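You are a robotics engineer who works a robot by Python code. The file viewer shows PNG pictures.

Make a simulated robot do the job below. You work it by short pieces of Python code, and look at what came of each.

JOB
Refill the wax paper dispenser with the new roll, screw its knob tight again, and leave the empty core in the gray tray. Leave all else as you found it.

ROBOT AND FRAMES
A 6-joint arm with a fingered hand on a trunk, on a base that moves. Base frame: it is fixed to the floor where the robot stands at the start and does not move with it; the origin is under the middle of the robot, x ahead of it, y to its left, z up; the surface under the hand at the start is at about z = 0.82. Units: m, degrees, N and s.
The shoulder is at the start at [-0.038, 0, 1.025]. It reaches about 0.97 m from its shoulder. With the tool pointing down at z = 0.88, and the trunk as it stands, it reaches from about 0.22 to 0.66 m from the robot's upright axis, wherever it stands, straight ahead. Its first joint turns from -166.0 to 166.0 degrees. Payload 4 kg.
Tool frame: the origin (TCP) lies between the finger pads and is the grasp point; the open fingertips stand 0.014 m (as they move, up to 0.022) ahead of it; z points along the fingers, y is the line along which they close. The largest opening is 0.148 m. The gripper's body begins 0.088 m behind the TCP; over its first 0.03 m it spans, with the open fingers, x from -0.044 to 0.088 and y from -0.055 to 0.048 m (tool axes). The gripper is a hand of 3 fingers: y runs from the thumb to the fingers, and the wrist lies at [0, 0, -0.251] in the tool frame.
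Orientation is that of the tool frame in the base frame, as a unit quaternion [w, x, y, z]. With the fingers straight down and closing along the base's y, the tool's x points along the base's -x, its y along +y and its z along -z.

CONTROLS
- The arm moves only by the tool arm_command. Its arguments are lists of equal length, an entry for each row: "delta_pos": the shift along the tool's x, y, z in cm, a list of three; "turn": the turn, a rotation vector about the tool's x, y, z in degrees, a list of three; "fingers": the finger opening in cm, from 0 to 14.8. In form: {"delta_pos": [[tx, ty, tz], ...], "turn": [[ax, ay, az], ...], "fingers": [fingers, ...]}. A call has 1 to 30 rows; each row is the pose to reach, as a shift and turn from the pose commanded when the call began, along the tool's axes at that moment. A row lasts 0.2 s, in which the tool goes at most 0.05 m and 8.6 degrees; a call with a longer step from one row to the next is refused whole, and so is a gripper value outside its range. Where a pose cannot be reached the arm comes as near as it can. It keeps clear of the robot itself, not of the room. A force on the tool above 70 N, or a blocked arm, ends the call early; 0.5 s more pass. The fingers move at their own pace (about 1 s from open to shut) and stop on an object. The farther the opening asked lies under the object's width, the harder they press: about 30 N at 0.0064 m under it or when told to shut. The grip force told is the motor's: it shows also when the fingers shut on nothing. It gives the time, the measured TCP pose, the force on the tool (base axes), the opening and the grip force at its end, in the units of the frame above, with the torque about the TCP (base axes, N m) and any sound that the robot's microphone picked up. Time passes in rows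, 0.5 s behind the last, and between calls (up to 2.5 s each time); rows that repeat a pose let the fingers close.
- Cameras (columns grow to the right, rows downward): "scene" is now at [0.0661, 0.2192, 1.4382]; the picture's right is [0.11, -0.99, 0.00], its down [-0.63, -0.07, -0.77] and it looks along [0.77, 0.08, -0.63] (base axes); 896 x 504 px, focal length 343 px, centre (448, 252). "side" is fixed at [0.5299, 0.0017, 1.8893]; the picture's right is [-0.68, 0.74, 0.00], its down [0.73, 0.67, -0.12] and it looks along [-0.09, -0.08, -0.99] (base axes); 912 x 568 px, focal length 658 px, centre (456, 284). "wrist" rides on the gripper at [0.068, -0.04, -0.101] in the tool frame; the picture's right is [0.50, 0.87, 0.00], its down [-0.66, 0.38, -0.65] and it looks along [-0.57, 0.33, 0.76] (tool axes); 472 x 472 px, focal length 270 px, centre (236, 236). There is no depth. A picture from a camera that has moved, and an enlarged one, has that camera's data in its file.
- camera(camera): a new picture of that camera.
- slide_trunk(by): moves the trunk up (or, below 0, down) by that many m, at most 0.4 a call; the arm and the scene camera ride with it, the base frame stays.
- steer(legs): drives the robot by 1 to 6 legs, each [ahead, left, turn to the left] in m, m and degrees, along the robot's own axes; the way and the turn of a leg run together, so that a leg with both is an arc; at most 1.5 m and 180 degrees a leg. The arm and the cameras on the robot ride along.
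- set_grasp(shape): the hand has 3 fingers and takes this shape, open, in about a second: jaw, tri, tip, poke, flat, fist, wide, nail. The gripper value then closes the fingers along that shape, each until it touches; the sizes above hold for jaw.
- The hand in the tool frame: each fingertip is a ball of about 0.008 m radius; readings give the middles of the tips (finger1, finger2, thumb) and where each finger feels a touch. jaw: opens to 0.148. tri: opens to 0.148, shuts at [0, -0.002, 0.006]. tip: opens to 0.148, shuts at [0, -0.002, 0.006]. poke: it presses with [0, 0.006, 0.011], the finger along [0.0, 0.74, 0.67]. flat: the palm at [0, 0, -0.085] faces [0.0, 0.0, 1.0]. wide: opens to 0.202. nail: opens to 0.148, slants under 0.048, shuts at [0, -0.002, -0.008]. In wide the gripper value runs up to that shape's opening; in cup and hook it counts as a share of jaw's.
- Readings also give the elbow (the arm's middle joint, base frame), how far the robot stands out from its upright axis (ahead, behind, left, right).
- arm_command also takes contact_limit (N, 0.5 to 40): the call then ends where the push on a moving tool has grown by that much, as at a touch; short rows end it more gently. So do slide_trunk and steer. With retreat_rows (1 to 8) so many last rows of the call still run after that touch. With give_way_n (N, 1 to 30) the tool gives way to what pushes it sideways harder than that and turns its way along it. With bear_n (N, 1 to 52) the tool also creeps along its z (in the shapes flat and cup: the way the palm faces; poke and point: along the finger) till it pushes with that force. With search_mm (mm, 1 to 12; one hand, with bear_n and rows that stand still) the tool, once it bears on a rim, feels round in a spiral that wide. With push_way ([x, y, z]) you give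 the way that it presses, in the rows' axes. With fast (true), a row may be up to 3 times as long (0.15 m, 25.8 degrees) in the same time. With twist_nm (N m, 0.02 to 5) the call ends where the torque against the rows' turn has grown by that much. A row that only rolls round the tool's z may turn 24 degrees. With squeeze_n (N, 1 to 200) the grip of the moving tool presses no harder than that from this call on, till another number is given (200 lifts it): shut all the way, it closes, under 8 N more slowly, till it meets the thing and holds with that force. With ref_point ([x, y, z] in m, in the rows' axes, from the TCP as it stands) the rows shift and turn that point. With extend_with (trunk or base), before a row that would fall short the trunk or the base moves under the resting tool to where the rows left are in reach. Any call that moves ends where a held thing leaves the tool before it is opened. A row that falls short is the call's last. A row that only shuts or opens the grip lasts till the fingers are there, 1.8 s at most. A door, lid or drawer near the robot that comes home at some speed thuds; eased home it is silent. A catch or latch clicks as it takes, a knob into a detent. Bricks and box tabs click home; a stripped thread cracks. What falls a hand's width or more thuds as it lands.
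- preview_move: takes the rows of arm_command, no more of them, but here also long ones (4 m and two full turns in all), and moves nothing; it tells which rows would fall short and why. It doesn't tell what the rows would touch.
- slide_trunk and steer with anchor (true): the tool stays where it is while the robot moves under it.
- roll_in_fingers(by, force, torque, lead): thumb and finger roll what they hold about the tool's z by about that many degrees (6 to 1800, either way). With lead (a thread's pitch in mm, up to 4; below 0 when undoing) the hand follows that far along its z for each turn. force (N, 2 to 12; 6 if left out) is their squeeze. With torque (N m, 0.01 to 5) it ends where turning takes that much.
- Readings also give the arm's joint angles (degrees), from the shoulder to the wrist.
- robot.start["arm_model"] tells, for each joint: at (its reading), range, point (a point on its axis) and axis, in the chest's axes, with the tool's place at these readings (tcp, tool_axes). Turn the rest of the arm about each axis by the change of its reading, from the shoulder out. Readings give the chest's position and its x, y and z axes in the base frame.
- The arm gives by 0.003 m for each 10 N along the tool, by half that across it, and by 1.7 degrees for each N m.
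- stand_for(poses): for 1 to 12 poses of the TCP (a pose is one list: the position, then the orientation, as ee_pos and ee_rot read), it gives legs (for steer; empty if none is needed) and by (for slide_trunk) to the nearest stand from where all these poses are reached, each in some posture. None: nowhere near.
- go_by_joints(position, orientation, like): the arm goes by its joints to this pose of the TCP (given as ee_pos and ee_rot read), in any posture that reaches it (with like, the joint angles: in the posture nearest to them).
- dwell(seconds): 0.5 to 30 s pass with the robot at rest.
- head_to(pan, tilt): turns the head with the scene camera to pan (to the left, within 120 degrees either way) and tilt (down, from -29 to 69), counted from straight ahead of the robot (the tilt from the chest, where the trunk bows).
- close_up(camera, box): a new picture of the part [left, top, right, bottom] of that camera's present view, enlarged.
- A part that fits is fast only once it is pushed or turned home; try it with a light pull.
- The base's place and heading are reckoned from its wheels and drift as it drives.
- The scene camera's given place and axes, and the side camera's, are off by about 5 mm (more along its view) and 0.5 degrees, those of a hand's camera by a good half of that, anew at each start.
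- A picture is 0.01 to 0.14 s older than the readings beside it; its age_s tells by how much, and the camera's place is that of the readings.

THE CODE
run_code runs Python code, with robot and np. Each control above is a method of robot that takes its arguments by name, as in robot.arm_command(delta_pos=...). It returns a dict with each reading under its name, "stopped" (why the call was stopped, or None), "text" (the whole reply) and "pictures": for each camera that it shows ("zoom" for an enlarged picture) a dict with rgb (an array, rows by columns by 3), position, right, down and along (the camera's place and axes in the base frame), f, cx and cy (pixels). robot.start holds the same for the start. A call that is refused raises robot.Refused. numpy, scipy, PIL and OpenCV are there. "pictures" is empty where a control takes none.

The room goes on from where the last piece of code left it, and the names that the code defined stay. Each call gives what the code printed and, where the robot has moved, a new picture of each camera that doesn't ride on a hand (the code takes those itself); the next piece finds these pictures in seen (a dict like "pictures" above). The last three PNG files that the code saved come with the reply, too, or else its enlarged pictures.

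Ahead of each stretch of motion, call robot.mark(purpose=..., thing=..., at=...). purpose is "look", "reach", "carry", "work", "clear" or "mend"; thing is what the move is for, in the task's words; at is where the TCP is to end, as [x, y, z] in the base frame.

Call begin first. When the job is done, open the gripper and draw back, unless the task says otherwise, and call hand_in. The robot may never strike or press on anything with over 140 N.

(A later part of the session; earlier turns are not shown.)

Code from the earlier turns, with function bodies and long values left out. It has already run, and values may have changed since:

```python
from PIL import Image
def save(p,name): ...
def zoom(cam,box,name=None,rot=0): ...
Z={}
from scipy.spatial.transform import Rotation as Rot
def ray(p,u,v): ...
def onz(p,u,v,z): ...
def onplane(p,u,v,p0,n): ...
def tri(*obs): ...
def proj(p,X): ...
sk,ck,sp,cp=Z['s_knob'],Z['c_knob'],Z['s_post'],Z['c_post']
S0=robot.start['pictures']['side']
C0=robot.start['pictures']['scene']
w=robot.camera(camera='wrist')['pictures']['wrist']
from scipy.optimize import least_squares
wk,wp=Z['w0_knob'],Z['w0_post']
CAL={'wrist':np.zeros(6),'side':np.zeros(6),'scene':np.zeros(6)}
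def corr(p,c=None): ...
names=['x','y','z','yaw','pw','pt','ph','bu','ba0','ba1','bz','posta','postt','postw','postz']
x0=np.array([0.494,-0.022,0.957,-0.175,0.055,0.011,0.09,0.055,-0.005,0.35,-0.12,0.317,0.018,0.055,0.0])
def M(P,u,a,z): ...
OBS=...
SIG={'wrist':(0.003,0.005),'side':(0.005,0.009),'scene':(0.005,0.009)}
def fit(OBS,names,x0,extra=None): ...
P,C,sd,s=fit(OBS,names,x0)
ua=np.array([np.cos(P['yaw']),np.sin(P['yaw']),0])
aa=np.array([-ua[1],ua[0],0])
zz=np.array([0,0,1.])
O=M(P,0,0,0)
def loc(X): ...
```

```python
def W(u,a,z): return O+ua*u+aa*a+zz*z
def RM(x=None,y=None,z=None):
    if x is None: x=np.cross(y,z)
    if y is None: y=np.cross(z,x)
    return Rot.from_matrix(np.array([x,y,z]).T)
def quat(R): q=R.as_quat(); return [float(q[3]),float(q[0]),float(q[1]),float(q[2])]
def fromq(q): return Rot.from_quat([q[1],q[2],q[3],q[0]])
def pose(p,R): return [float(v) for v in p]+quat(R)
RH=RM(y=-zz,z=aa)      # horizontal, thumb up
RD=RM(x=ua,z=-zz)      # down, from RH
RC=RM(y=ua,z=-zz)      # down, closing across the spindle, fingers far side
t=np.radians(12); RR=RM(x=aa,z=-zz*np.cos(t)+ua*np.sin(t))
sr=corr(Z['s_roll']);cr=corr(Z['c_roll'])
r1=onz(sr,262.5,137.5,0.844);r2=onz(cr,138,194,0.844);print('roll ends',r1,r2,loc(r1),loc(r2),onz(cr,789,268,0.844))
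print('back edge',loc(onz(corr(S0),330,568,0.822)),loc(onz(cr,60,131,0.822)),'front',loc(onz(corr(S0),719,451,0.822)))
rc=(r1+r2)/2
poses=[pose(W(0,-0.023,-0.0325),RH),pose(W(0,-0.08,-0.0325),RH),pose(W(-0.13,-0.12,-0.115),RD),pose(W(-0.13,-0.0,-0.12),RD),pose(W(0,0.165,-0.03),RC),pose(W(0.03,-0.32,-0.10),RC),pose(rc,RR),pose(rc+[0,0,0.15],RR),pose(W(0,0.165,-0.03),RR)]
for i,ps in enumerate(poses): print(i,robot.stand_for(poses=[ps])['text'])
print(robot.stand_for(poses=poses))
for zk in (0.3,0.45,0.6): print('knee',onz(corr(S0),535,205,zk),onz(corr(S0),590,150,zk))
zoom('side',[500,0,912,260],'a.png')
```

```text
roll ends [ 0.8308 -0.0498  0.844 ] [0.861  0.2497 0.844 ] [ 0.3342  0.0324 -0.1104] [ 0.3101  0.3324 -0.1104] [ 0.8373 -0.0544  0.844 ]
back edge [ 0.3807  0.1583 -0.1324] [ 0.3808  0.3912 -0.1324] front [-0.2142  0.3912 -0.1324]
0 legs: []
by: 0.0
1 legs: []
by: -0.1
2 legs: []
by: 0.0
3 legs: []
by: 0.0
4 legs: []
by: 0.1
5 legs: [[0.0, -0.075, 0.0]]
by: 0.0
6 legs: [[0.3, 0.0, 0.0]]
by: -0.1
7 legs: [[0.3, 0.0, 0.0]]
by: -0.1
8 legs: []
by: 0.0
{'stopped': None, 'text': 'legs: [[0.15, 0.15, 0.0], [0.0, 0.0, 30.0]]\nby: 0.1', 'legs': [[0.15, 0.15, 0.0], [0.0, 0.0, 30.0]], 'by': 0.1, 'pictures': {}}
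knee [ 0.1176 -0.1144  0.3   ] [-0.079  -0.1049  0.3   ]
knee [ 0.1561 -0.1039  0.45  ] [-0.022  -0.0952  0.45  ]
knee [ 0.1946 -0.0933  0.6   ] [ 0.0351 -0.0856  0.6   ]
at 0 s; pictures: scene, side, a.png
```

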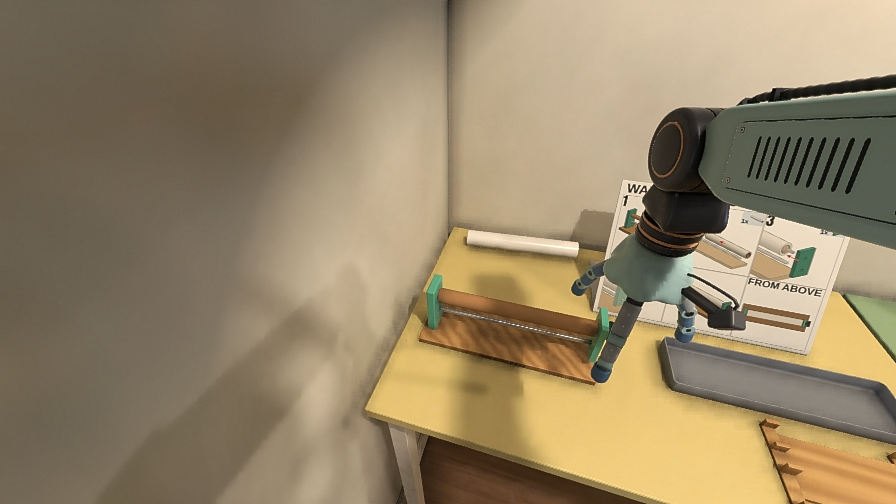

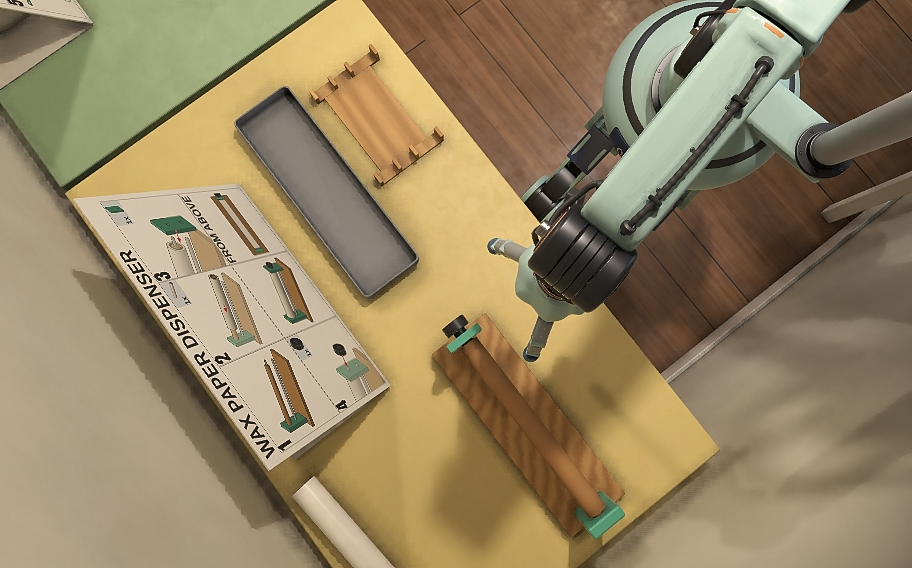

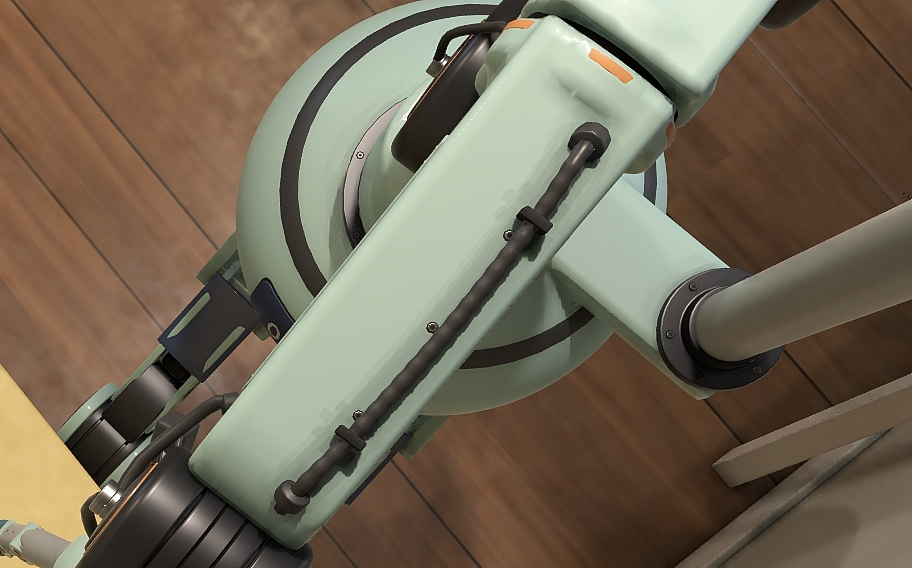

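```python
AM=robot.start['arm_model']
IDX=[0,1,3,4,5,6]
def fk(q,chest_p,chest_R,pts=False):
    R=np.eye(3);t=np.zeros(3);J=[]
    for i in range(7):
        if i==2: J.append(None);continue
        p=np.array(AM['point'][i]);ax=np.array(AM['axis'][i],float);ax/=np.linalg.norm(ax)
        J.append(chest_p+chest_R@(R@p+t))
        Ri=Rot.from_rotvec(ax*np.radians(q[i]-AM['at'][i])).as_matrix()
        t=R@(p-Ri@p)+t;R=R@Ri
    T=chest_p+chest_R@(R@np.array(AM['tcp'])+t);TR=chest_R@R@np.array(AM['tool_axes']).T
    return (T,TR,J) if pts else (T,TR)
def chest(r): return np.array(r['chest position']),np.array(r['chest axes']).T
cp0,cR0=chest(robot.start)
print(fk(robot.start['joint angles'],cp0,cR0))
LO=np.array([AM['range'][i][0] for i in IDX]);HI=np.array([AM['range'][i][1] for i in IDX])
def ik(p,R,q0,cp_,cR_):
    def full(x): q=np.zeros(7);q[IDX]=x;return q
    def res(x):
        T,TR=fk(full(x),cp_,cR_); return np.r_[(T-p)*100,Rot.from_matrix(TR@R.as_matrix().T).as_rotvec()*20]
    s=least_squares(res,np.clip(np.array(q0)[IDX],LO+.01,HI-.01),bounds=(LO,HI))
    return full(s.x),np.linalg.norm(s.fun)
def track(seq,q0,cp_,cR_,p0,R0,show=True):
    q=np.array(q0);out=[]
    for name,p,R in seq:
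        n=6;worst=0
        for k in range(1,n+1):
            pk=p0+(p-p0)*k/n;Rk=Rot.from_rotvec((R*R0.inv()).as_rotvec()*k/n)*R0
            q,e=ik(pk,Rk,q,cp_,cR_);worst=max(worst,e)
        p0,R0=p,R
        if show: print(f'{name:10s}',np.round(q[IDX]),round(e,2),round(worst,2))
    return q
def RRt(d): t=np.radians(d); return RM(x=aa,z=-zz*np.cos(t)+ua*np.sin(t))
seq=[('preknob',W(0,-0.08,-0.0325),RH),('knob',W(0,-0.023,-0.0325),RH),('setknob',W(-0.12,-0.12,-0.115),RD),('setplate',W(-0.12,0,-0.12),RD),('core',W(0,0.165,-0.03),RRt(12)),('coreout',W(0,-0.19,-0.03),RRt(12)),('tray',W(0.03,-0.32,-0.10),RRt(12)),('overroll',rc+[-0.03,0,0.15],RRt(12)),('roll',rc,RRt(12))]
for d in ([0,0,0],[0.12,-0.03,0],[0.12,-0.08,0],[0.14,-0.03,-0.05]):
    print(d); d=np.array(d)
    track(seq,robot.start['joint angles'],cp0+d,cR0,np.array(robot.start['ee_pos'])+d,fromq(robot.start['ee_rot']))
```

```text
(array([0.3871, 0.0196, 1.0574]), array([[-1.    , -0.0008,  0.0001],
       [-0.0008,  1.    ,  0.0003],
       [-0.0001,  0.0003, -1.    ]]))
[0, 0, 0]
preknob    [  36.   52.   81. -107. -109. -147.] 0.0 9.83
knob       [  30.   49.   87. -104. -105. -149.] 0.0 0.0
setknob    [  21.   13.  123. -164.  -33. -113.] 1.79 1.79
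setplate   [   5.   13.  124. -164.  -31.  -98.] 2.69 2.69
core       [  -9.   18.   99. -164.  -38. -172.] 5.67 5.67
coreout    [  23.   15.  103. -164.  -40. -172.] 11.62 11.62
tray       [  33.   31.   88. -164.  -41. -172.] 14.89 14.89
overroll   [  -2.   58.   16. -164.  -68. -172.] 9.37 12.23
roll       [  -2.   69.   16. -164.  -56. -172.] 9.53 9.53
[0.12, -0.03, 0]
preknob    [  41.   43.  108. -116. -106. -165.] 0.0 1.61
knob       [  35.   40.  113. -111. -102. -166.] 0.0 0.0
setknob    [  22.    0.  145. -164.  -25. -115.] 1.0 1.0
setplate   [  -0.    1.  145. -164.  -22.  -94.] 2.24 2.24
core       [ -15.    5.  120. -164.  -30. -169.] 5.86 5.86
coreout    [  22.   -2.  130. -164.  -28. -172.] 12.34 12.34
tray       [  33.   15.  120. -164.  -19. -172.] 16.36 16.36
overroll   [  -4.   43.   41. -164.  -71. -171.] 6.8 13.25
roll       [  -5.   55.   43. -164.  -56. -172.] 6.36 6.72
[0.12, -0.08, 0]
preknob    [  36.   40.  114. -113. -103. -167.] 0.0 1.11
knob       [  29.   38.  119. -107.  -99. -169.] 0.0 0.0
setknob    [  13.   -1.  147. -164.  -24. -107.] 1.47 1.47
setplate   [  -9.    2.  144. -164.  -22.  -86.] 2.8 2.8
core       [ -21.    8.  117. -164.  -31. -164.] 6.63 6.63
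coreout    [  17.   -5.  133. -164.  -27. -172.] 10.51 10.51
tray       [  28.   12.  126. -164.  -15. -172.] 14.83 14.83
overroll   [  -8.   46.   35. -164.  -73. -167.] 7.39 11.7
roll       [  -8.   55.   42. -164.  -56. -171.] 6.91 7.3
[0.14, -0.03, -0.05]
preknob    [  43.   35.  112. -118. -109. -163.] 0.0 8.91
knob       [  37.   32.  118. -113. -104. -164.] 0.0 0.0
setknob    [  26.  -10.  146. -164.  -35. -118.] 1.59 1.59
setplate   [   2.   -9.  146. -164.  -32.  -95.] 2.93 2.93
core       [ -15.   -2.  120. -164.  -38. -168.] 6.42 6.42
coreout    [  25.   -9.  128. -164.  -38. -172.] 12.75 12.75
tray       [  36.    9.  120. -164.  -27. -172.] 16.9 16.9
overroll   [  -4.   40.   39. -164.  -77. -169.] 6.9 13.62
roll       [  -5.   47.   49. -164.  -58. -172.] 6.39 6.82
at 0 s; pictures: none, as the robot has not moved
```

```python
def ik2(p,R,cp_,cR_):
    best=None
    for j4 in (0,70):
      for j6 in (-120,0,120):
        q,e=ik(p,R,[10,30,0,90,j4,70,j6],cp_,cR_)
        if q[5]>0 and (best is None or e<best[1]-1e-3): best=(q,e)
    return best if best else (np.zeros(7),99)
for d,yaw in (([0,0,0],0),([0.11,-0.05,0],0),([0.11,-0.10,0],0),([0.12,-0.05,-0.05],0)):
    print(d); d=np.array(d)
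    for name,p,R in seq:
        q,e=ik2(p,R,cp0+d,cR0); print(f'  {name:10s}',np.round(q[IDX]),round(e,2))
# turret radius & wall
S0c=corr(S0)
for zt in (0.7,0.8,0.86):
    pts=np.array([onz(S0c,u,v,zt) for u,v in [(603,100),(615,55),(650,15),(690,1),(720,188),(670,186),(800,85)]])
    A=np.c_[2*pts[:,:2],np.ones(len(pts))];sol=np.linalg.lstsq(A,(pts[:,:2]**2).sum(1),rcond=None)[0]
    print(zt,sol[:2],np.sqrt(sol[2]+sol[0]**2+sol[1]**2))
print('left wall foot',loc(onz(S0c,700,368,0.08)),loc(onz(S0c,870,222,0.08)))
C0c=corr(C0)
print('wall corner ray', [loc(onz(C0c,u,v,z)) for u,v,z in [(448,230,0.80),(448,230,0.82),(448,230,0.78)]])
print('robot',loc([0,0,0]),loc(cp0))
```

```text
[0, 0, 0]
  preknob    [ 36.  52.  81.  73. 109.  33.] 0.0
  knob       [ 30.  49.  87.  76. 105.  31.] 0.0
  setknob    [ 17.  13. 122.   6.  35.  79.] 0.0
  setplate   [ -0.  14. 121.  -0.  34. 100.] 0.0
  core       [-18.  20.  92. -12.  47.  35.] 0.0
  coreout    [ 26.  15. 102.  11.  42. -22.] 0.0
  tray       [ 37.  31.  89.  18.  42. -38.] 0.0
  overroll   [-8. 59. 12. -5. 71. 18.] 7.14
  roll       [-8. 70. 12. -5. 59. 19.] 7.57
[0.11, -0.05, 0]
  preknob    [ 38.  42. 109.  66. 105.  16.] 0.0
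  knob       [ 32.  40. 114.  71. 101.  14.] 0.0
  setknob    [ 14.   0. 143.   6.  26.  81.] 0.0
  setplate   [-10.   3. 140.  -4.  26. 114.] 0.0
  core       [-29.  10. 111. -19.  42.  51.] 0.0
  coreout    [ 26.  -0. 126.  14.  34. -26.] 0.0
  tray       [ 41.  18. 115.  26.  31. -51.] 0.0
  overroll   [-14.  57.  12.  -7.  87.  23.] 1.15
  roll       [-13.  69.  12.  -7.  75.  24.] 1.18
[0.11, -0.1, 0]
  preknob    [ 33.  40. 115.  70. 101.  13.] 0.0
  knob       [ 26.  38. 119.  76.  98.  12.] 0.0
  setknob    [  4.  -1. 145.   2.  25.  95.] 0.0
  setplate   [-19.   5. 138.  -8.  27. 126.] 0.0
  core       [-34.  14. 106. -21.  45.  57.] 0.0
  coreout    [ 18.  -3. 129.   9.  33. -14.] 0.0
  tray       [ 36.  14. 121.  25.  28. -45.] 0.0
  overroll   [-18.  57.  12.  -9.  85.  27.] 1.92
  roll       [-17.  69.  12.  -9.  73.  28.] 1.96
[0.12, -0.05, -0.05]
  preknob    [ 40.  35. 112.  66. 107.  19.] 0.0
  knob       [ 33.  32. 117.  71. 103.  18.] 0.0
  setknob    [ 15.  -9. 142.   5.  36.  81.] 0.0
  setplate   [-11.  -6. 140.  -3.  36. 113.] 0.0
  core       [-30.   5. 109. -17.  49.  50.] 0.0
  coreout    [ 27.  -6. 123.  12.  42. -25.] 0.0
  tray       [ 43.  12. 114.  22.  38. -48.] 0.0
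  overroll   [-14.  53.  12.  -8.  90.  23.] 1.59
  roll       [-13.  65.  12.  -7.  79.  23.] 0.95
0.7 [-0.1495  0.0081] 0.18486134378255994
0.8 [-0.0928  0.0072] 0.1693349411352305
0.86 [-0.0587  0.0067] 0.16001909954683285
left wall foot [-0.4831  0.4454 -0.8744] [-1.1195  0.4247 -0.8744]
wall corner ray [array([ 0.3896,  0.415 , -0.1544]), array([ 0.3626,  0.4071, -0.1344]), array([ 0.4165,  0.423 , -0.1744])]
robot [-0.492  -0.0679 -0.9544] [-0.5585 -0.0803  0.0758]
at 0 s; pictures: none, as the robot has not moved
```

```python
def zoomc(cam,box,name=None,rot=0):
    p=zoom(cam,box,name,rot);p['cam']=cam;return p
Z['c_tray']=zoomc('scene',[640,320,896,504],'a.png')
Z['s_tray']=zoomc('side',[225,75,430,305],'b.png')
for d in ([0.14,0,0],[0.145,-0.02,0]):
    print(d); d=np.array(d)
    for name,p,R in [('preknob',W(0,-0.08,-0.0325),RH),('knob',W(0,-0.023,-0.0325),RH),('plate',W(0,0,-0.0325),RH),('setknob',W(-0.10,-0.21,-0.105),RD),('setplate',W(-0.085,-0.086,-0.115),RD),('core',W(0,0.165,-0.02),RRt(0)),('coreout',W(0,-0.19,-0.02),RRt(0)),('tray',W(0.03,-0.32,-0.10),RRt(0)),('overroll',rc+[-0.02,0,0.10],RRt(15)),('roll',rc+[0.007,0,0.012],RRt(15)),('roll12',rc+[0.007,0,0.012],RRt(12))]:
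        q,e=ik2(p,R,cp0+d,cR0); print(f'  {name:10s}',np.round(q[IDX]),round(e,2))
```

```text
[0.14, 0, 0]
  preknob    [ 45.  44. 106.  60. 108.  15.] 0.0
  knob       [ 39.  41. 113.  64. 104.  13.] 0.0
  plate      [ 36.  40. 115.  67. 103.  12.] 0.0
  setknob    [ 41.   5. 136.  14.  31.  48.] 0.0
  setplate   [ 18.   2. 141.   7.  27.  76.] 0.0
  core       [-20.   8. 110.  -5.  52.  33.] 0.0
  coreout    [ 33.   5. 116.   8.  50. -27.] 0.0
  tray       [ 45.  24. 103.  11.  46. -41.] 0.0
  overroll   [-10.  43.  48.  -8.  65.  23.] 0.0
  roll       [-10.  53.  42.  -8.  60.  23.] 0.0
  roll12     [-9. 57. 33. -6. 68. 21.] 0.0
[0.145, -0.02, 0]
  preknob    [ 44.  42. 110.  60. 106.  13.] 0.0
  knob       [ 37.  40. 116.  66. 103.  11.] 0.0
  plate      [ 35.  39. 118.  68. 101.  11.] 0.0
  setknob    [ 39.   3. 139.  14.  30.  50.] 0.0
  setplate   [ 14.   1. 142.   6.  26.  81.] 0.0
  core       [-23.   8. 110.  -5.  52.  36.] 0.0
  coreout    [ 31.   3. 119.   7.  49. -24.] 0.0
  tray       [ 43.  22. 107.  11.  44. -40.] 0.0
  overroll   [-12.  42.  49.  -9.  65.  25.] 0.0
  roll       [-11.  53.  43.  -9.  60.  25.] 0.0
  roll12     [-11.  57.  34.  -7.  67.  23.] 0.0
at 0 s; pictures: a.png, b.png
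```

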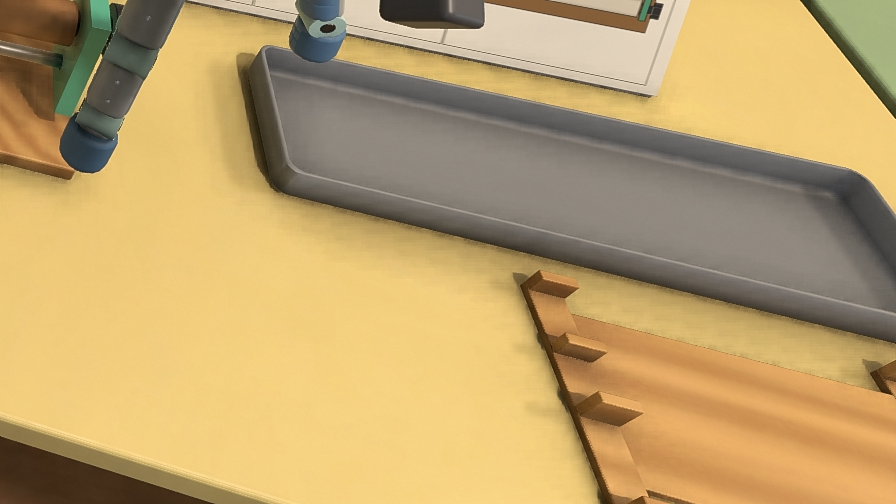

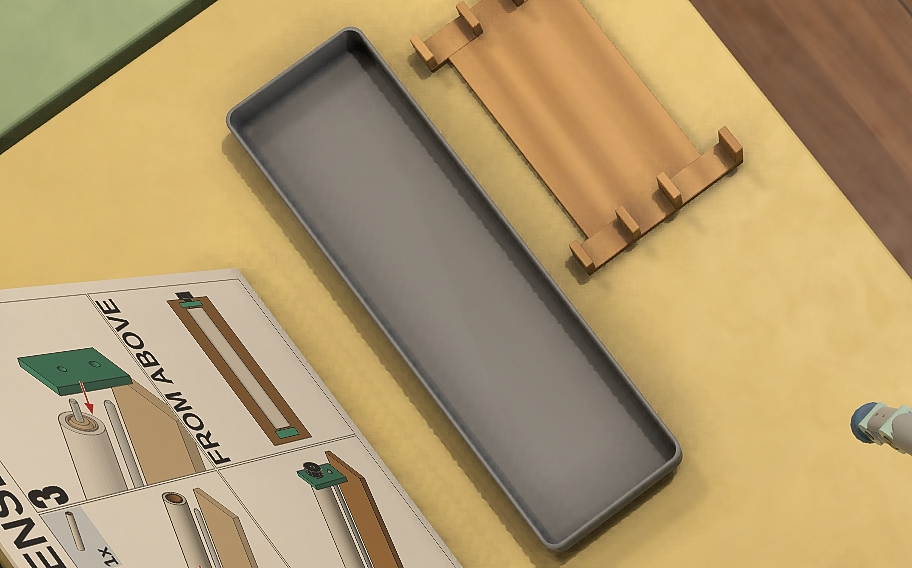

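```python
ct,st=corr(Z['c_tray']),corr(Z['s_tray']);srk=corr(Z['s_rack'])
for n,a,b in [('tray near-left',(294,171),(680,455)),('tray far-left',(264,47),(554,548)),('tray far-right',(857,171),(229,117))]:
    X,e=tri((ct,*a),(st,*b));print(n,X,loc(X),e)
print('tray near-right',loc(onz(st,353,29,0.846)))
for n,a,b in [('peg1',(541,271),(452,505)),('peg3',(601,393),(570,411))]:
    X,e=tri((ct,*a),(srk,*b));print(n,X,loc(X),e)
X,e=tri((ct,654,97),(st,240,269));print('card foot',X,loc(X),e)
X,e=tri((C0c,625,180),(S0c,269,470));print('card top-left',X,loc(X),e)
X,e=tri((C0c,365,410),(S0c,719,451));print('table corner',X,loc(X),e)
```

```text
tray near-left [ 0.4492 -0.1575  0.8528] [-0.0219 -0.1421 -0.1016] [0.0023, 0.0023]
tray far-left [ 0.5487 -0.1748  0.8568] [ 0.0792 -0.1413 -0.0976] [0.0006, 0.0006]
tray far-right [ 0.4837 -0.5258  0.8609] [ 0.0783 -0.4982 -0.0936] [0.0, 0.0]
tray near-right [-0.0222 -0.5047 -0.1084]
peg1 [ 0.3984 -0.2905  0.8461] [-0.0479 -0.2821 -0.1083] [0.0005, 0.0005]
peg3 [ 0.3262 -0.2782  0.8512] [-0.1211 -0.283  -0.1032] [0.0006, 0.0006]
card foot [ 0.5524 -0.4614  0.8339] [ 0.1343 -0.4225 -0.1205] [0.0007, 0.0007]
card top-left [ 0.7718 -0.0824  1.0923] [ 0.282  -0.0103  0.1379] [0.0011, 0.0011]
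table corner [0.3543 0.4049 0.8131] [-0.2162  0.3941 -0.1413] [0.0001, 0.0001]
at 0 s; pictures: none, as the robot has not moved
```

```python
from scipy.interpolate import PchipInterpolator, CubicSpline
ST={}
def note(r,cmd=None):
    ST['r']=r
    if cmd is not None and not r.get('stopped'): ST['p'],ST['R']=cmd
    else: ST['p'],ST['R']=np.array(r['ee_pos']),fromq(r['ee_rot'])
    return r
def show(r,extra=()):
    print('t',r.get('t'),'stopped',r['stopped'],'| loc',loc(r['ee_pos']),'F(u,a,z)',np.round([np.dot(r['ft_force'],ua),np.dot(r['ft_force'],aa),r['ft_force'][2]],1),'T',np.round([np.dot(r['wrist_torque'],ua),np.dot(r['wrist_torque'],aa),r['wrist_torque'][2]],2),'gap',r['finger_gap'],'grip',r['grasp_force'])
    print('   tips',r['fingertips'],'q',r['joint angles'])
    known={'stopped','t','ee_pos','ee_rot','ft_force','wrist_torque','finger_gap','grasp_force','shape','fingertips','joint angles','elbow','trunk travel left (down, up)','robot x, y, heading','stands out','chest position','chest axes','head pan, tilt','text','pictures'}
    o={k:v for k,v in r.items() if k not in known}
    if o: print('   ',o)
def rows_of(poses):
    p0,R0=ST['p'],ST['R']
    dp=[list(map(float,R0.inv().apply(p-p0)*100)) for p,R,f in poses]
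    tn=[list(map(float,np.degrees((R0.inv()*R).as_rotvec()))) for p,R,f in poses]
    return dict(delta_pos=dp,turn=tn,fingers=[float(f) for p,R,f in poses])
def send(poses,**kw):
    r=robot.arm_command(**rows_of(poses),**kw)
    return note(r,(poses[-1][0],poses[-1][1]))
def path(wps,f0,v=0.035,w=7.5,ease=True,start=None):
    # smooth path through waypoints [(p,R,fingers)]
    p0,R0=start if start else (ST['p'],ST['R'])
    Ps=[p0]+[x[0] for x in wps];Rs=[R0]+[x[1] for x in wps];Fs=[f0]+[x[2] for x in wps]
    s=[0]
    for i in range(1,len(Ps)): s.append(s[-1]+max(np.linalg.norm(Ps[i]-Ps[i-1])/v,np.degrees((Rs[i-1].inv()*Rs[i]).magnitude())/w,1e-3))
    s=np.array(s);L=np.array([loc(p) for p in Ps])
    fp=PchipInterpolator(s,L);ss=np.linspace(0,s[-1],400)
    def Rat(t):
        i=min(np.searchsorted(s,t,side='right')-1,len(s)-2);k=(t-s[i])/(s[i+1]-s[i])
        return Rs[i]*Rot.from_rotvec((Rs[i].inv()*Rs[i+1]).as_rotvec()*k)
    Pd=fp(ss);Rd=[Rat(t) for t in ss]
    c=np.r_[0,np.cumsum([max(np.linalg.norm(Pd[i]-Pd[i-1])/v,np.degrees((Rd[i-1].inv()*Rd[i]).magnitude())/w,1e-9) for i in range(1,400)])]
    n=int(np.ceil(c[-1]+(1.5 if ease and c[-1]>1.5 else 0)));n=max(n,1)
    wt=np.ones(n)
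    if ease and n>=4: wt[0]=0.55;wt[-1]=0.3;wt[-2]=0.7
    tt=np.interp(np.cumsum(wt)/wt.sum()*c[-1],c,ss)
    return [(W(*fp(t)),Rat(t),np.interp(t,s,Fs)) for t in tt]
def run(poses,**kw):
    r=None
    k=int(np.ceil(len(poses)/30));m=int(np.ceil(len(poses)/k))
    for i in range(0,len(poses),m):
        r=send(poses[i:i+m],**kw)
        if r['stopped']: break
    return r
def check(poses,every=2):
    r=ST['r'];cp_,cR_=chest(r);q=np.array(r['joint angles'])
    for i,(p,R,f) in enumerate(poses):
        q,e=ik(p,R,q,cp_,cR_)
        if i%every==0 or i==len(poses)-1 or e>0.1: print(i,np.round(loc(p),3),'wrist',np.round(loc(p+R.apply([0,0,-0.251])),3),np.round(q[IDX]),round(e,2),round(f,1))
robot.mark(purpose='reach',thing='knob of the wax paper dispenser',at=[float(v) for v in W(0,-0.023,-0.0325)])
r=note(robot.steer(legs=[[0.145,-0.015,0]]));print(r['text'])
```

```text
t: 1.6
ee_pos: [0.5305, 0.0052, 1.0587]
ee_rot: [0.0, -0.001, 1.0, 0.0]
ft_force: [0.1, 0.1, 1.0]
wrist_torque: [-0.02, -0.02, 0.01]
finger_gap: 0.1478
grasp_force: 0.0
shape: jaw
fingertips: [[0.0709, 0.0415, 0.0061], [-0.0709, 0.0405, 0.0063], [0.0004, -0.0817, 0.0055]]
joint angles: [-3.1, -3.1, 0.0, 102.3, -0.6, 70.0, -86.8]
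elbow: [0.1951, -0.014, 1.3919]
trunk travel left (down, up): [-0.175, 0.142]
robot x, y, heading: [0.1465, -0.0133, 0.2]
stands out: [0.47, 0.313, 0.329, 0.26]
chest position: [0.0757, -0.015, 1.0311]
chest axes: [[0.9822, 0.0012, -0.1877], [-0.0012, 1.0, 0.0], [0.1877, 0.0003, 0.9822]]
head pan, tilt: [6.0, 39.3]
at 2 s; pictures: scene, side
```

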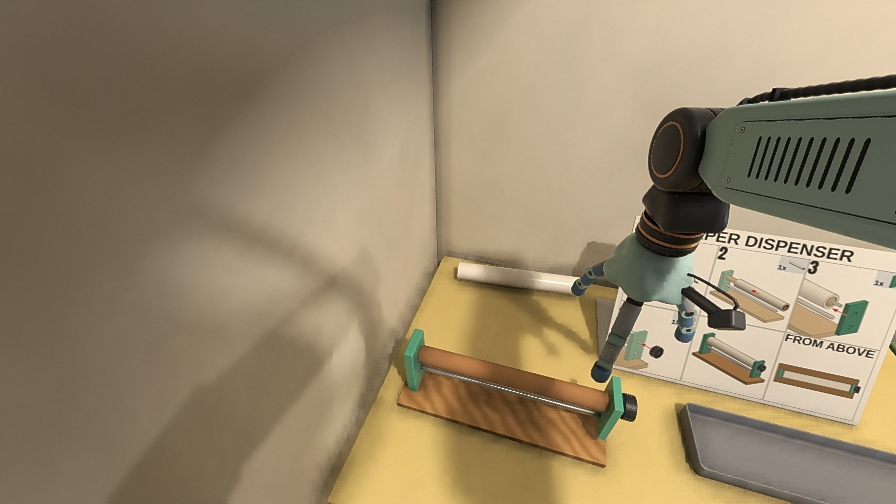

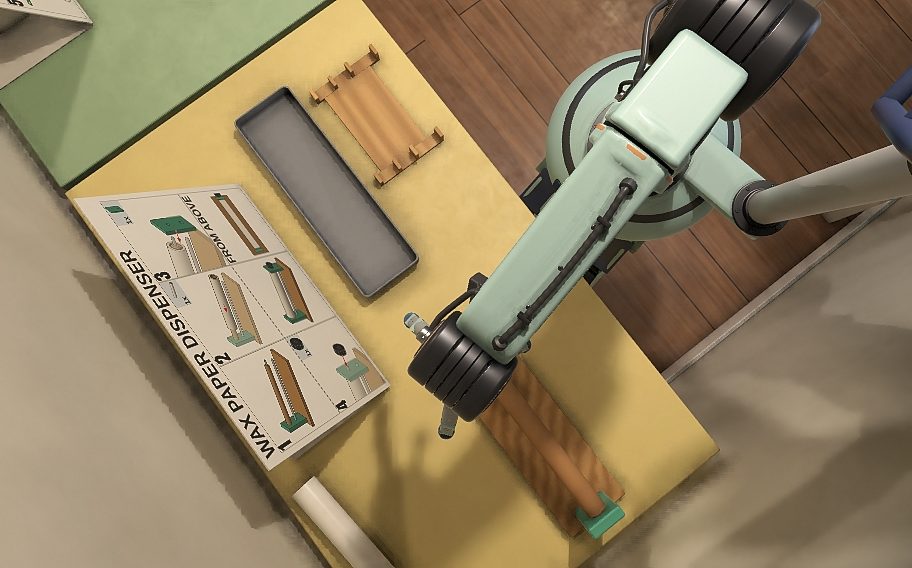

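```python
Z['c1_knob']=zoomc('scene',[540,365,690,475],'a.png')
Z['c1_post']=zoomc('scene',[360,320,510,420],'b.png')
w=robot.camera(camera='wrist')['pictures']['wrist'];w['cam']='wrist';Image.fromarray(w['rgb']).resize((944,944),Image.BICUBIC).save('c.png')
cp1,cR1=chest(ST['r'])
qg,e=ik2(W(0,-0.085,-0.0325),RH,cp1,cR1);print(qg,e)
q0=np.array(ST['r']['joint angles'])
for k in np.linspace(0,1,9):
    T,TR=fk(q0+(qg-q0)*k,cp1,cR1);print(np.round(loc(T),3),np.round(loc(T+TR@[0,0,-0.251]),3),np.round([TR[:,2]@ua,TR[:,2]@aa,TR[2,2]],2))
```

```text
[ 44.4386  43.2572   0.     108.4216  59.9373 107.2427  13.6127] 1.9762221437825483e-14
[0.029 0.033 0.104] [0.029 0.033 0.355] [-0.  0. -1.]
[0.009 0.019 0.061] [ 0.06  -0.002  0.306] [-0.2   0.08 -0.98]
[-0.009  0.009  0.029] [ 0.083 -0.044  0.256] [-0.37  0.21 -0.91]
[-0.024  0.002  0.006] [ 0.096 -0.092  0.205] [-0.48  0.37 -0.8 ]
[-0.031 -0.005 -0.01 ] [ 0.098 -0.143  0.155] [-0.52  0.55 -0.66]
[-0.031 -0.014 -0.019] [ 0.089 -0.195  0.106] [-0.48  0.72 -0.5 ]
[-0.024 -0.029 -0.025] [ 0.069 -0.246  0.058] [-0.37  0.87 -0.33]
[-0.013 -0.052 -0.028] [ 0.039 -0.294  0.012] [-0.21  0.97 -0.16]
[ 0.    -0.085 -0.033] [-0.    -0.336 -0.033] [0. 1. 0.]
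at 2 s; pictures: a.png, b.png, c.png
```

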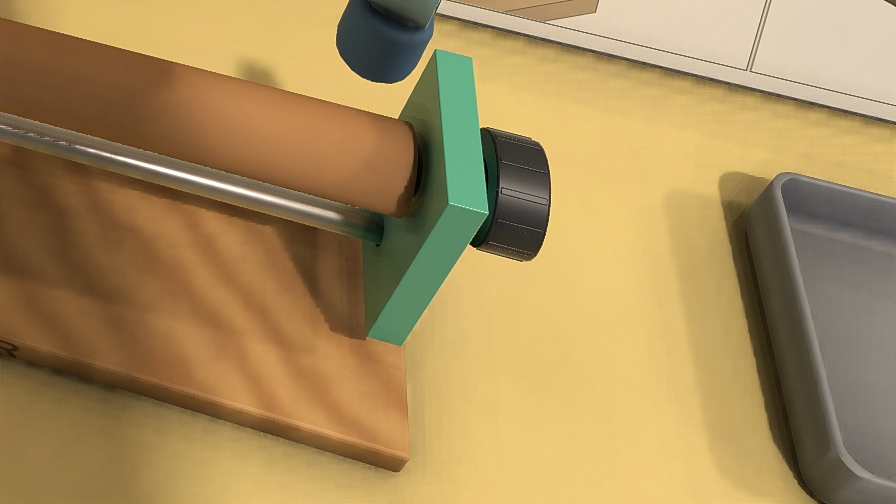

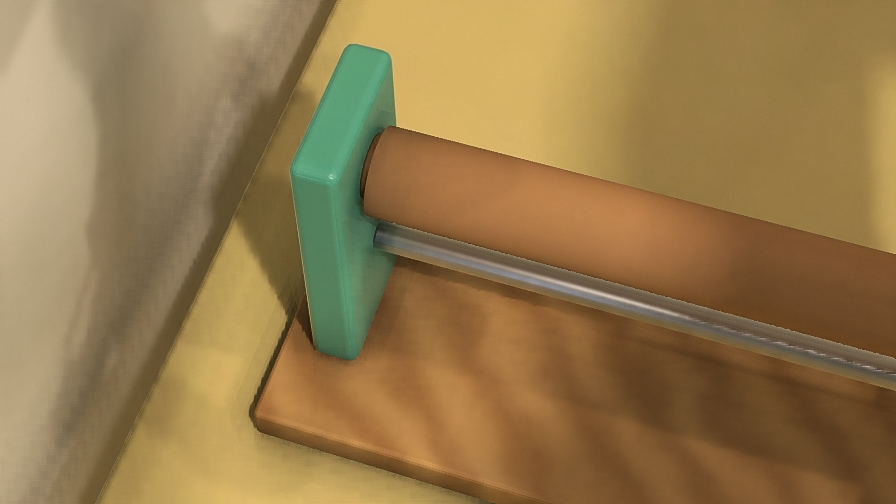

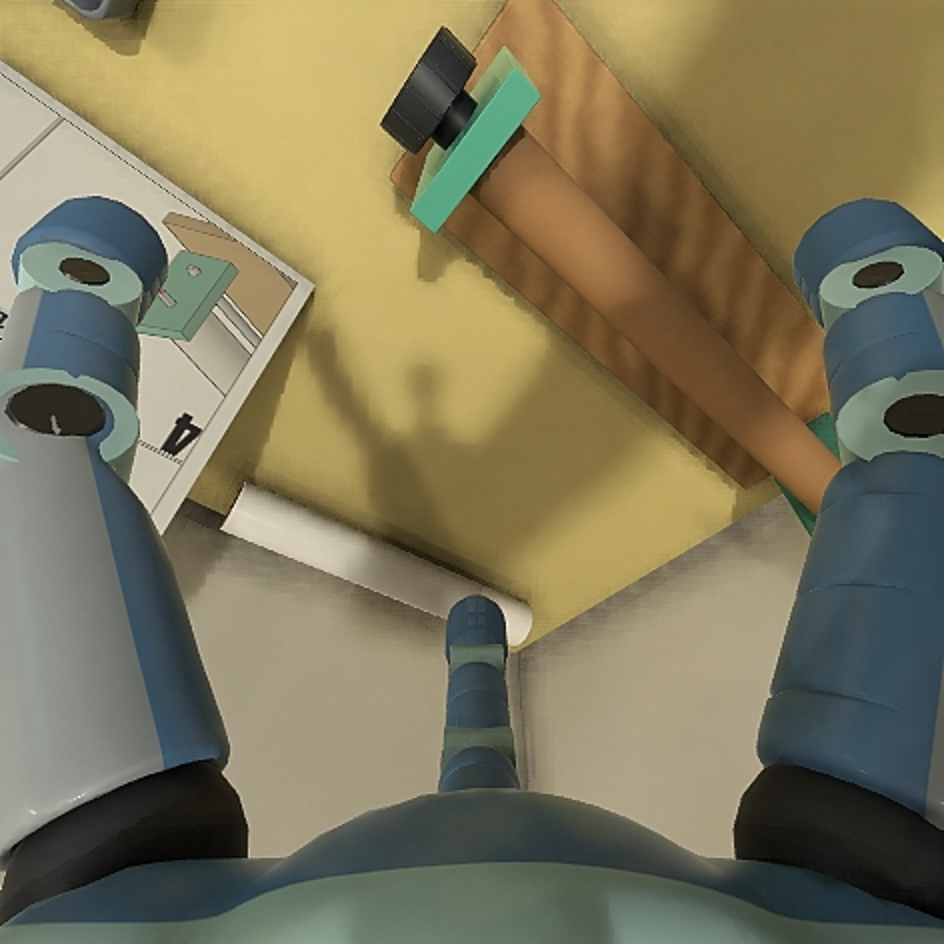

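```python
Z['w1_knob']=zoomc('wrist',[180,0,300,120],'a.png')
Z['w1_roll']=zoomc('wrist',[100,200,280,380],'b.png')
def Rq(k): return Rot.from_matrix(fk(q0+(qg-q0)*k,cp1,cR1)[1])
wps=[(W(0.01,-0.035,0.08),Rq(0.33),10),(W(0,-0.08,0.02),Rq(0.68),7),(W(0,-0.085,-0.0325),RH,6)]
pl=path(wps,14.8);print(len(pl));check(pl)
print(robot.preview_move(**rows_of(pl))['text'])
```

```text
27
0 [0.027 0.028 0.104] wrist [0.037 0.026 0.355] [ -2.  -2. 101.   0.  72. -85.] 0.0 14.5
2 [0.022 0.01  0.1  ] wrist [ 0.065 -0.001  0.347] [  3.   1.  98.   4.  79. -78.] 0.0 13.4
4 [ 0.018 -0.006  0.095] wrist [ 0.089 -0.033  0.334] [  8.   5.  95.   8.  86. -70.] 0.0 12.3
6 [ 0.014 -0.021  0.088] wrist [ 0.108 -0.07   0.315] [ 13.   9.  93.  13.  91. -63.] 0.0 11.2
8 [ 0.01  -0.034  0.081] wrist [ 0.121 -0.11   0.293] [ 17.  12.  92.  17.  95. -55.] 0.0 10.1
10 [ 0.007 -0.047  0.071] wrist [ 0.135 -0.148  0.262] [ 21.  17.  91.  21. 100. -47.] 0.0 9.4
12 [ 0.004 -0.059  0.058] wrist [ 0.14  -0.188  0.226] [ 25.  21.  90.  25. 103. -38.] 0.0 8.7
14 [ 0.002 -0.07   0.043] wrist [ 0.135 -0.227  0.187] [ 29.  25.  91.  30. 105. -30.] 0.0 8.1
16 [ 0.    -0.078  0.029] wrist [ 0.123 -0.261  0.148] [ 33.  28.  93.  34. 106. -21.] 0.0 7.4
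18 [-0.    -0.081  0.015] wrist [ 0.106 -0.289  0.108] [ 36.  32.  95.  40. 107. -13.] 0.0 6.9
20 [-0.    -0.083  0.001] wrist [ 0.085 -0.311  0.062] [ 38.  36.  98.  45. 108.  -5.] 0.0 6.6
22 [-0.    -0.084 -0.012] wrist [ 0.056 -0.327  0.02 ] [ 41.  39. 101.  51. 109.   3.] 0.0 6.4
24 [ 0.    -0.085 -0.026] wrist [ 0.02  -0.335 -0.017] [ 43.  42. 106.  57. 108.  10.] 0.0 6.1
26 [-0.    -0.085 -0.032] wrist [-0.    -0.336 -0.032] [ 44.  43. 108.  60. 107.  14.] 0.0 6.0
would fall short: row 25, 26, 27 (row 25: joint 6 at its end (1 is at the shoulder); short by 0.005 m and 145.0 degrees; another posture of the arm reaches the last pose; with extend_with the robot looks for a place from which the rows are in reach)
fingertips at the last pose, as now bent (base frame): [[0.551, -0.113, 0.88], [0.412, -0.087, 0.88], [0.481, -0.1, 1.003]]
at 2 s; pictures: scene, side, a.png, b.png
```

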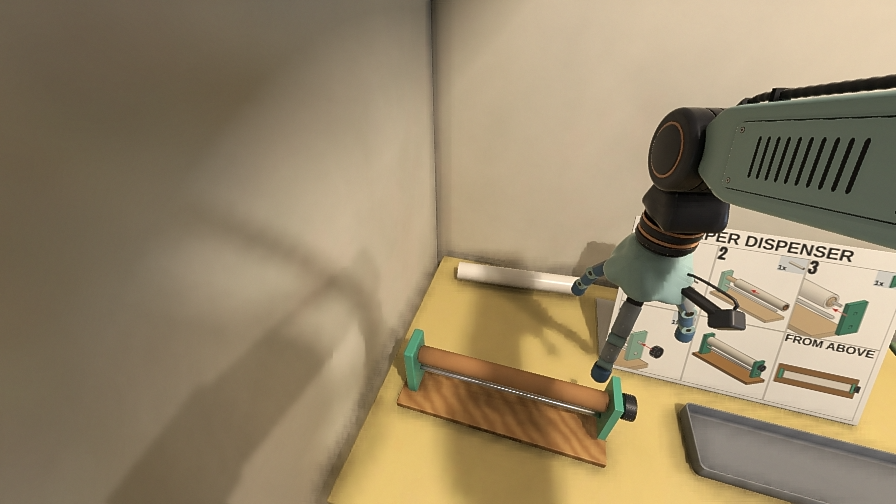

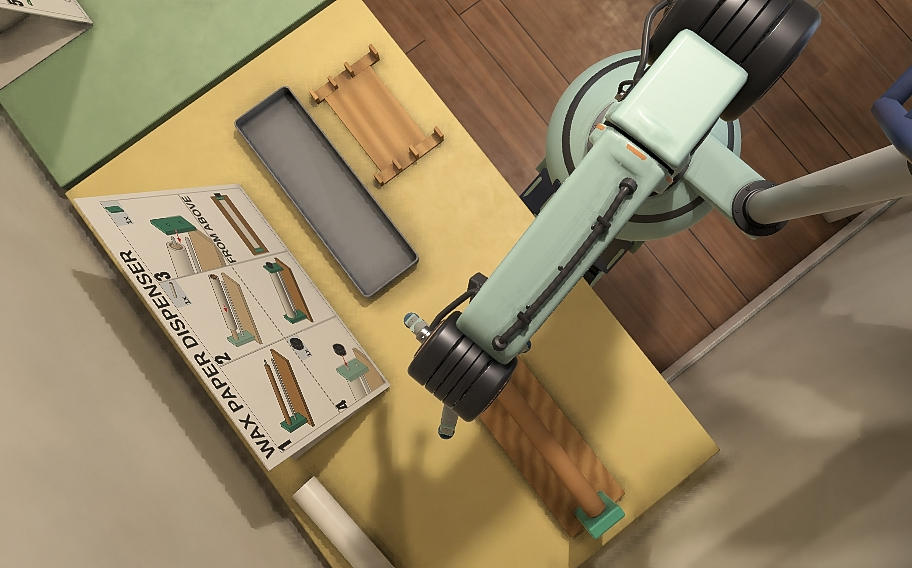

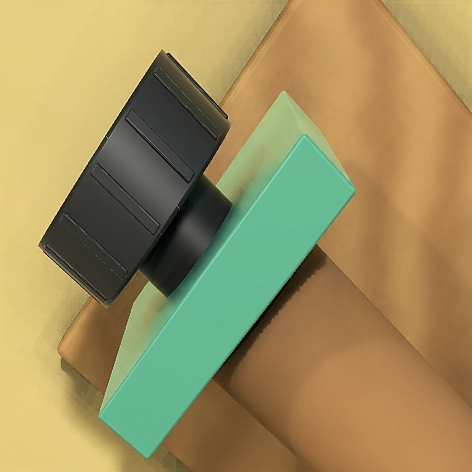

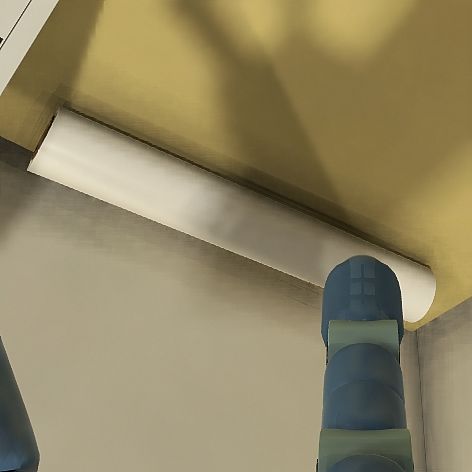

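```python
def rows_of(poses):
    p0,R0=ST['p'],ST['R']
    dp=[list(map(float,R0.inv().apply(p-p0)*100)) for p,R,f in poses]
    tn=[];prev=np.zeros(3)
    for p,R,f in poses:
        v=np.degrees((R0.inv()*R).as_rotvec());n=np.linalg.norm(v)
        if n>90:
            v2=v*(n-360)/n
            if np.linalg.norm(v2-prev)<np.linalg.norm(v-prev): v=v2
        tn.append(list(map(float,v)));prev=v
    return dict(delta_pos=dp,turn=tn,fingers=[float(f) for p,R,f in poses])
txt=robot.preview_move(**rows_of(pl))['text'];print(txt)
if 'would fall short' not in txt:
    r=note(robot.set_grasp(shape='tip'));show(r)
    pl=path(wps,14.8)
    r=run(pl);show(r);print(r['text'])
    w=robot.camera(camera='wrist')['pictures']['wrist'];w['cam']='wrist';Z['w2']=w;Image.fromarray(w['rgb']).resize((944,944),Image.BICUBIC).save('c.png')
```

```text
every row is in reach
fingertips at the last pose, as now bent (base frame): [[0.551, -0.113, 0.88], [0.412, -0.087, 0.88], [0.481, -0.1, 1.003]]
t 2.5 stopped None | loc [0.0292 0.0325 0.1044] F(u,a,z) [ 0.9 -0.2 -0.3] T [ 0.01  0.01 -0.01] gap 0.1478 grip 0.1
   tips [[0.0709, 0.0415, 0.0061], [-0.0709, 0.0405, 0.0063], [0.0004, -0.0817, 0.0055]] q [-3.1, -3.1, 0.0, 102.3, -0.6, 70.0, -86.8]
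t 8.2 stopped None | loc [-0.0002 -0.085  -0.0337] F(u,a,z) [-0.8  0.5  0.2] T [0.07 0.02 0.01] gap 0.0602 grip 0.0
   tips [[0.0328, 0.019, 0.0052], [-0.0329, 0.0187, 0.0055], [0.0001, -0.0386, 0.0065]] q [44.5, 43.4, 0.0, 108.6, 59.9, 107.3, 13.4]
    {"joints allow a turn about the tool's z of": [150.0, -180.0]}
t: 8.2
ee_pos: [0.4807, -0.1052, 0.9207]
ee_rot: [0.705, -0.704, 0.064, -0.064]
ft_force: [-0.7, 0.6, 0.2]
wrist_torque: [0.07, 0.01, 0.01]
finger_gap: 0.0602
grasp_force: 0.0
shape: tip
fingertips: [[0.0328, 0.019, 0.0052], [-0.0329, 0.0187, 0.0055], [0.0001, -0.0386, 0.0065]]
joint angles: [44.5, 43.4, 0.0, 108.6, 59.9, 107.3, 13.4]
elbow: [0.3531, -0.2169, 1.2274]
joints allow a turn about the tool's z of: [150.0, -180.0]
trunk travel left (down, up): [-0.175, 0.142]
robot x, y, heading: [0.1411, -0.0144, 0.3]
stands out: [0.407, 0.313, 0.329, 0.388]
chest position: [0.076, -0.0151, 1.0311]
chest axes: [[0.9823, 0.0012, -0.1874], [-0.0012, 1.0, 0.0001], [0.1874, 0.0002, 0.9823]]
head pan, tilt: [6.0, 39.3]
at 8 s; pictures: scene, side, c.png
```

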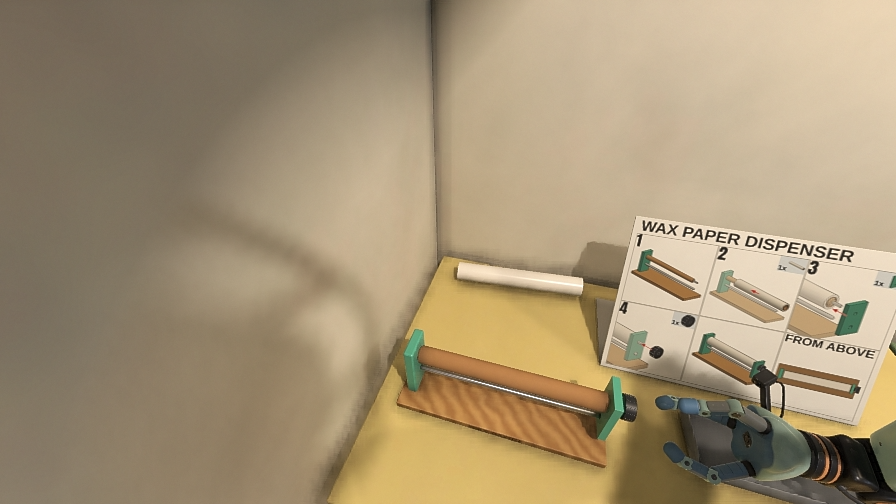

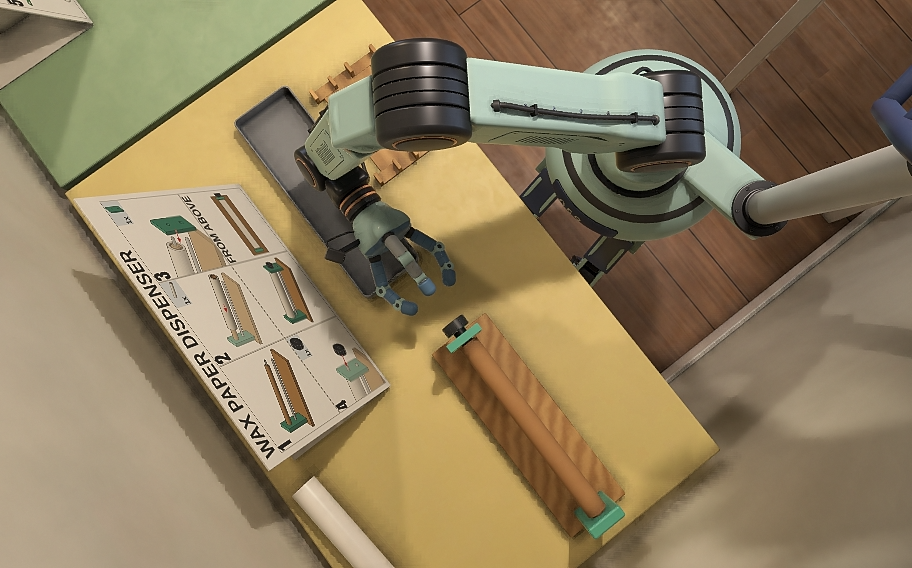

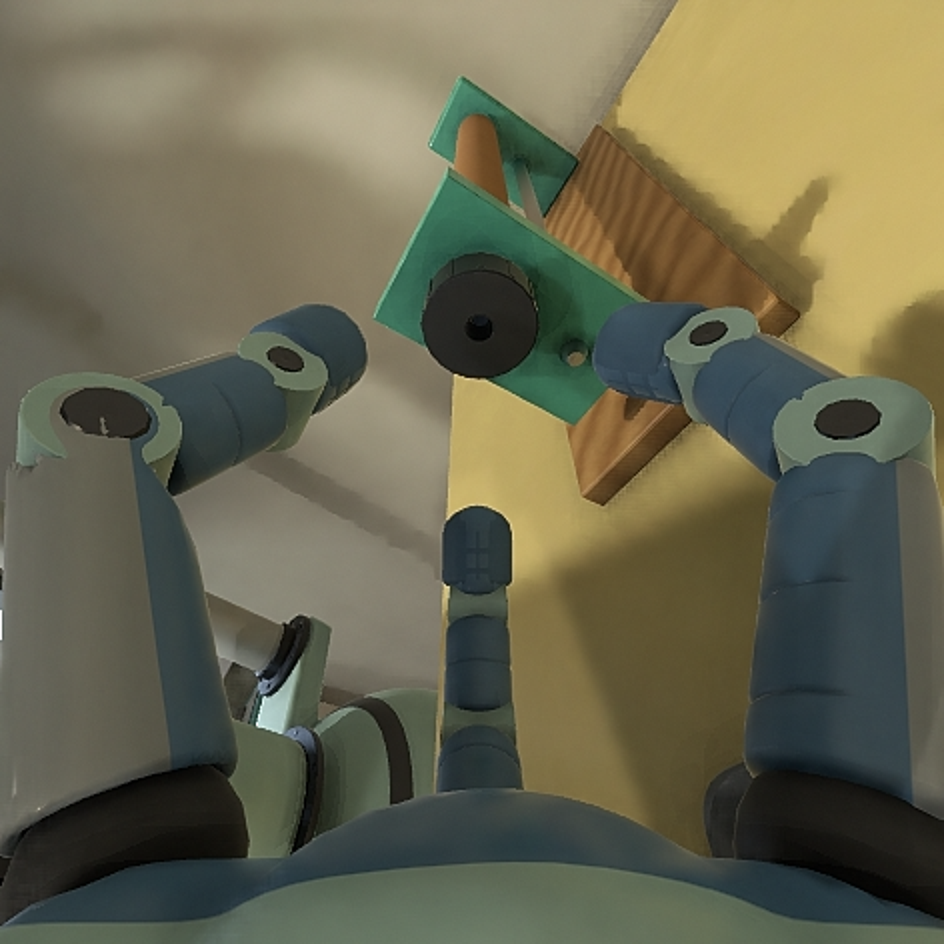

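```python
def big(p,name,s=2):
    im=Image.fromarray(p['rgb']);im.resize((im.width*s,im.height*s),Image.BICUBIC).save(name)
Z['w2_knob']=zoomc('wrist',[175,75,325,225]);big(Z['w2_knob'],'a.png')
Z['s2_knob']=zoomc('side',[365,245,525,360],'b.png')
Z['c2_knob']=zoomc('scene',[580,370,780,495],'c.png')
```

```text
at 8 s; pictures: a.png, b.png, c.png
```

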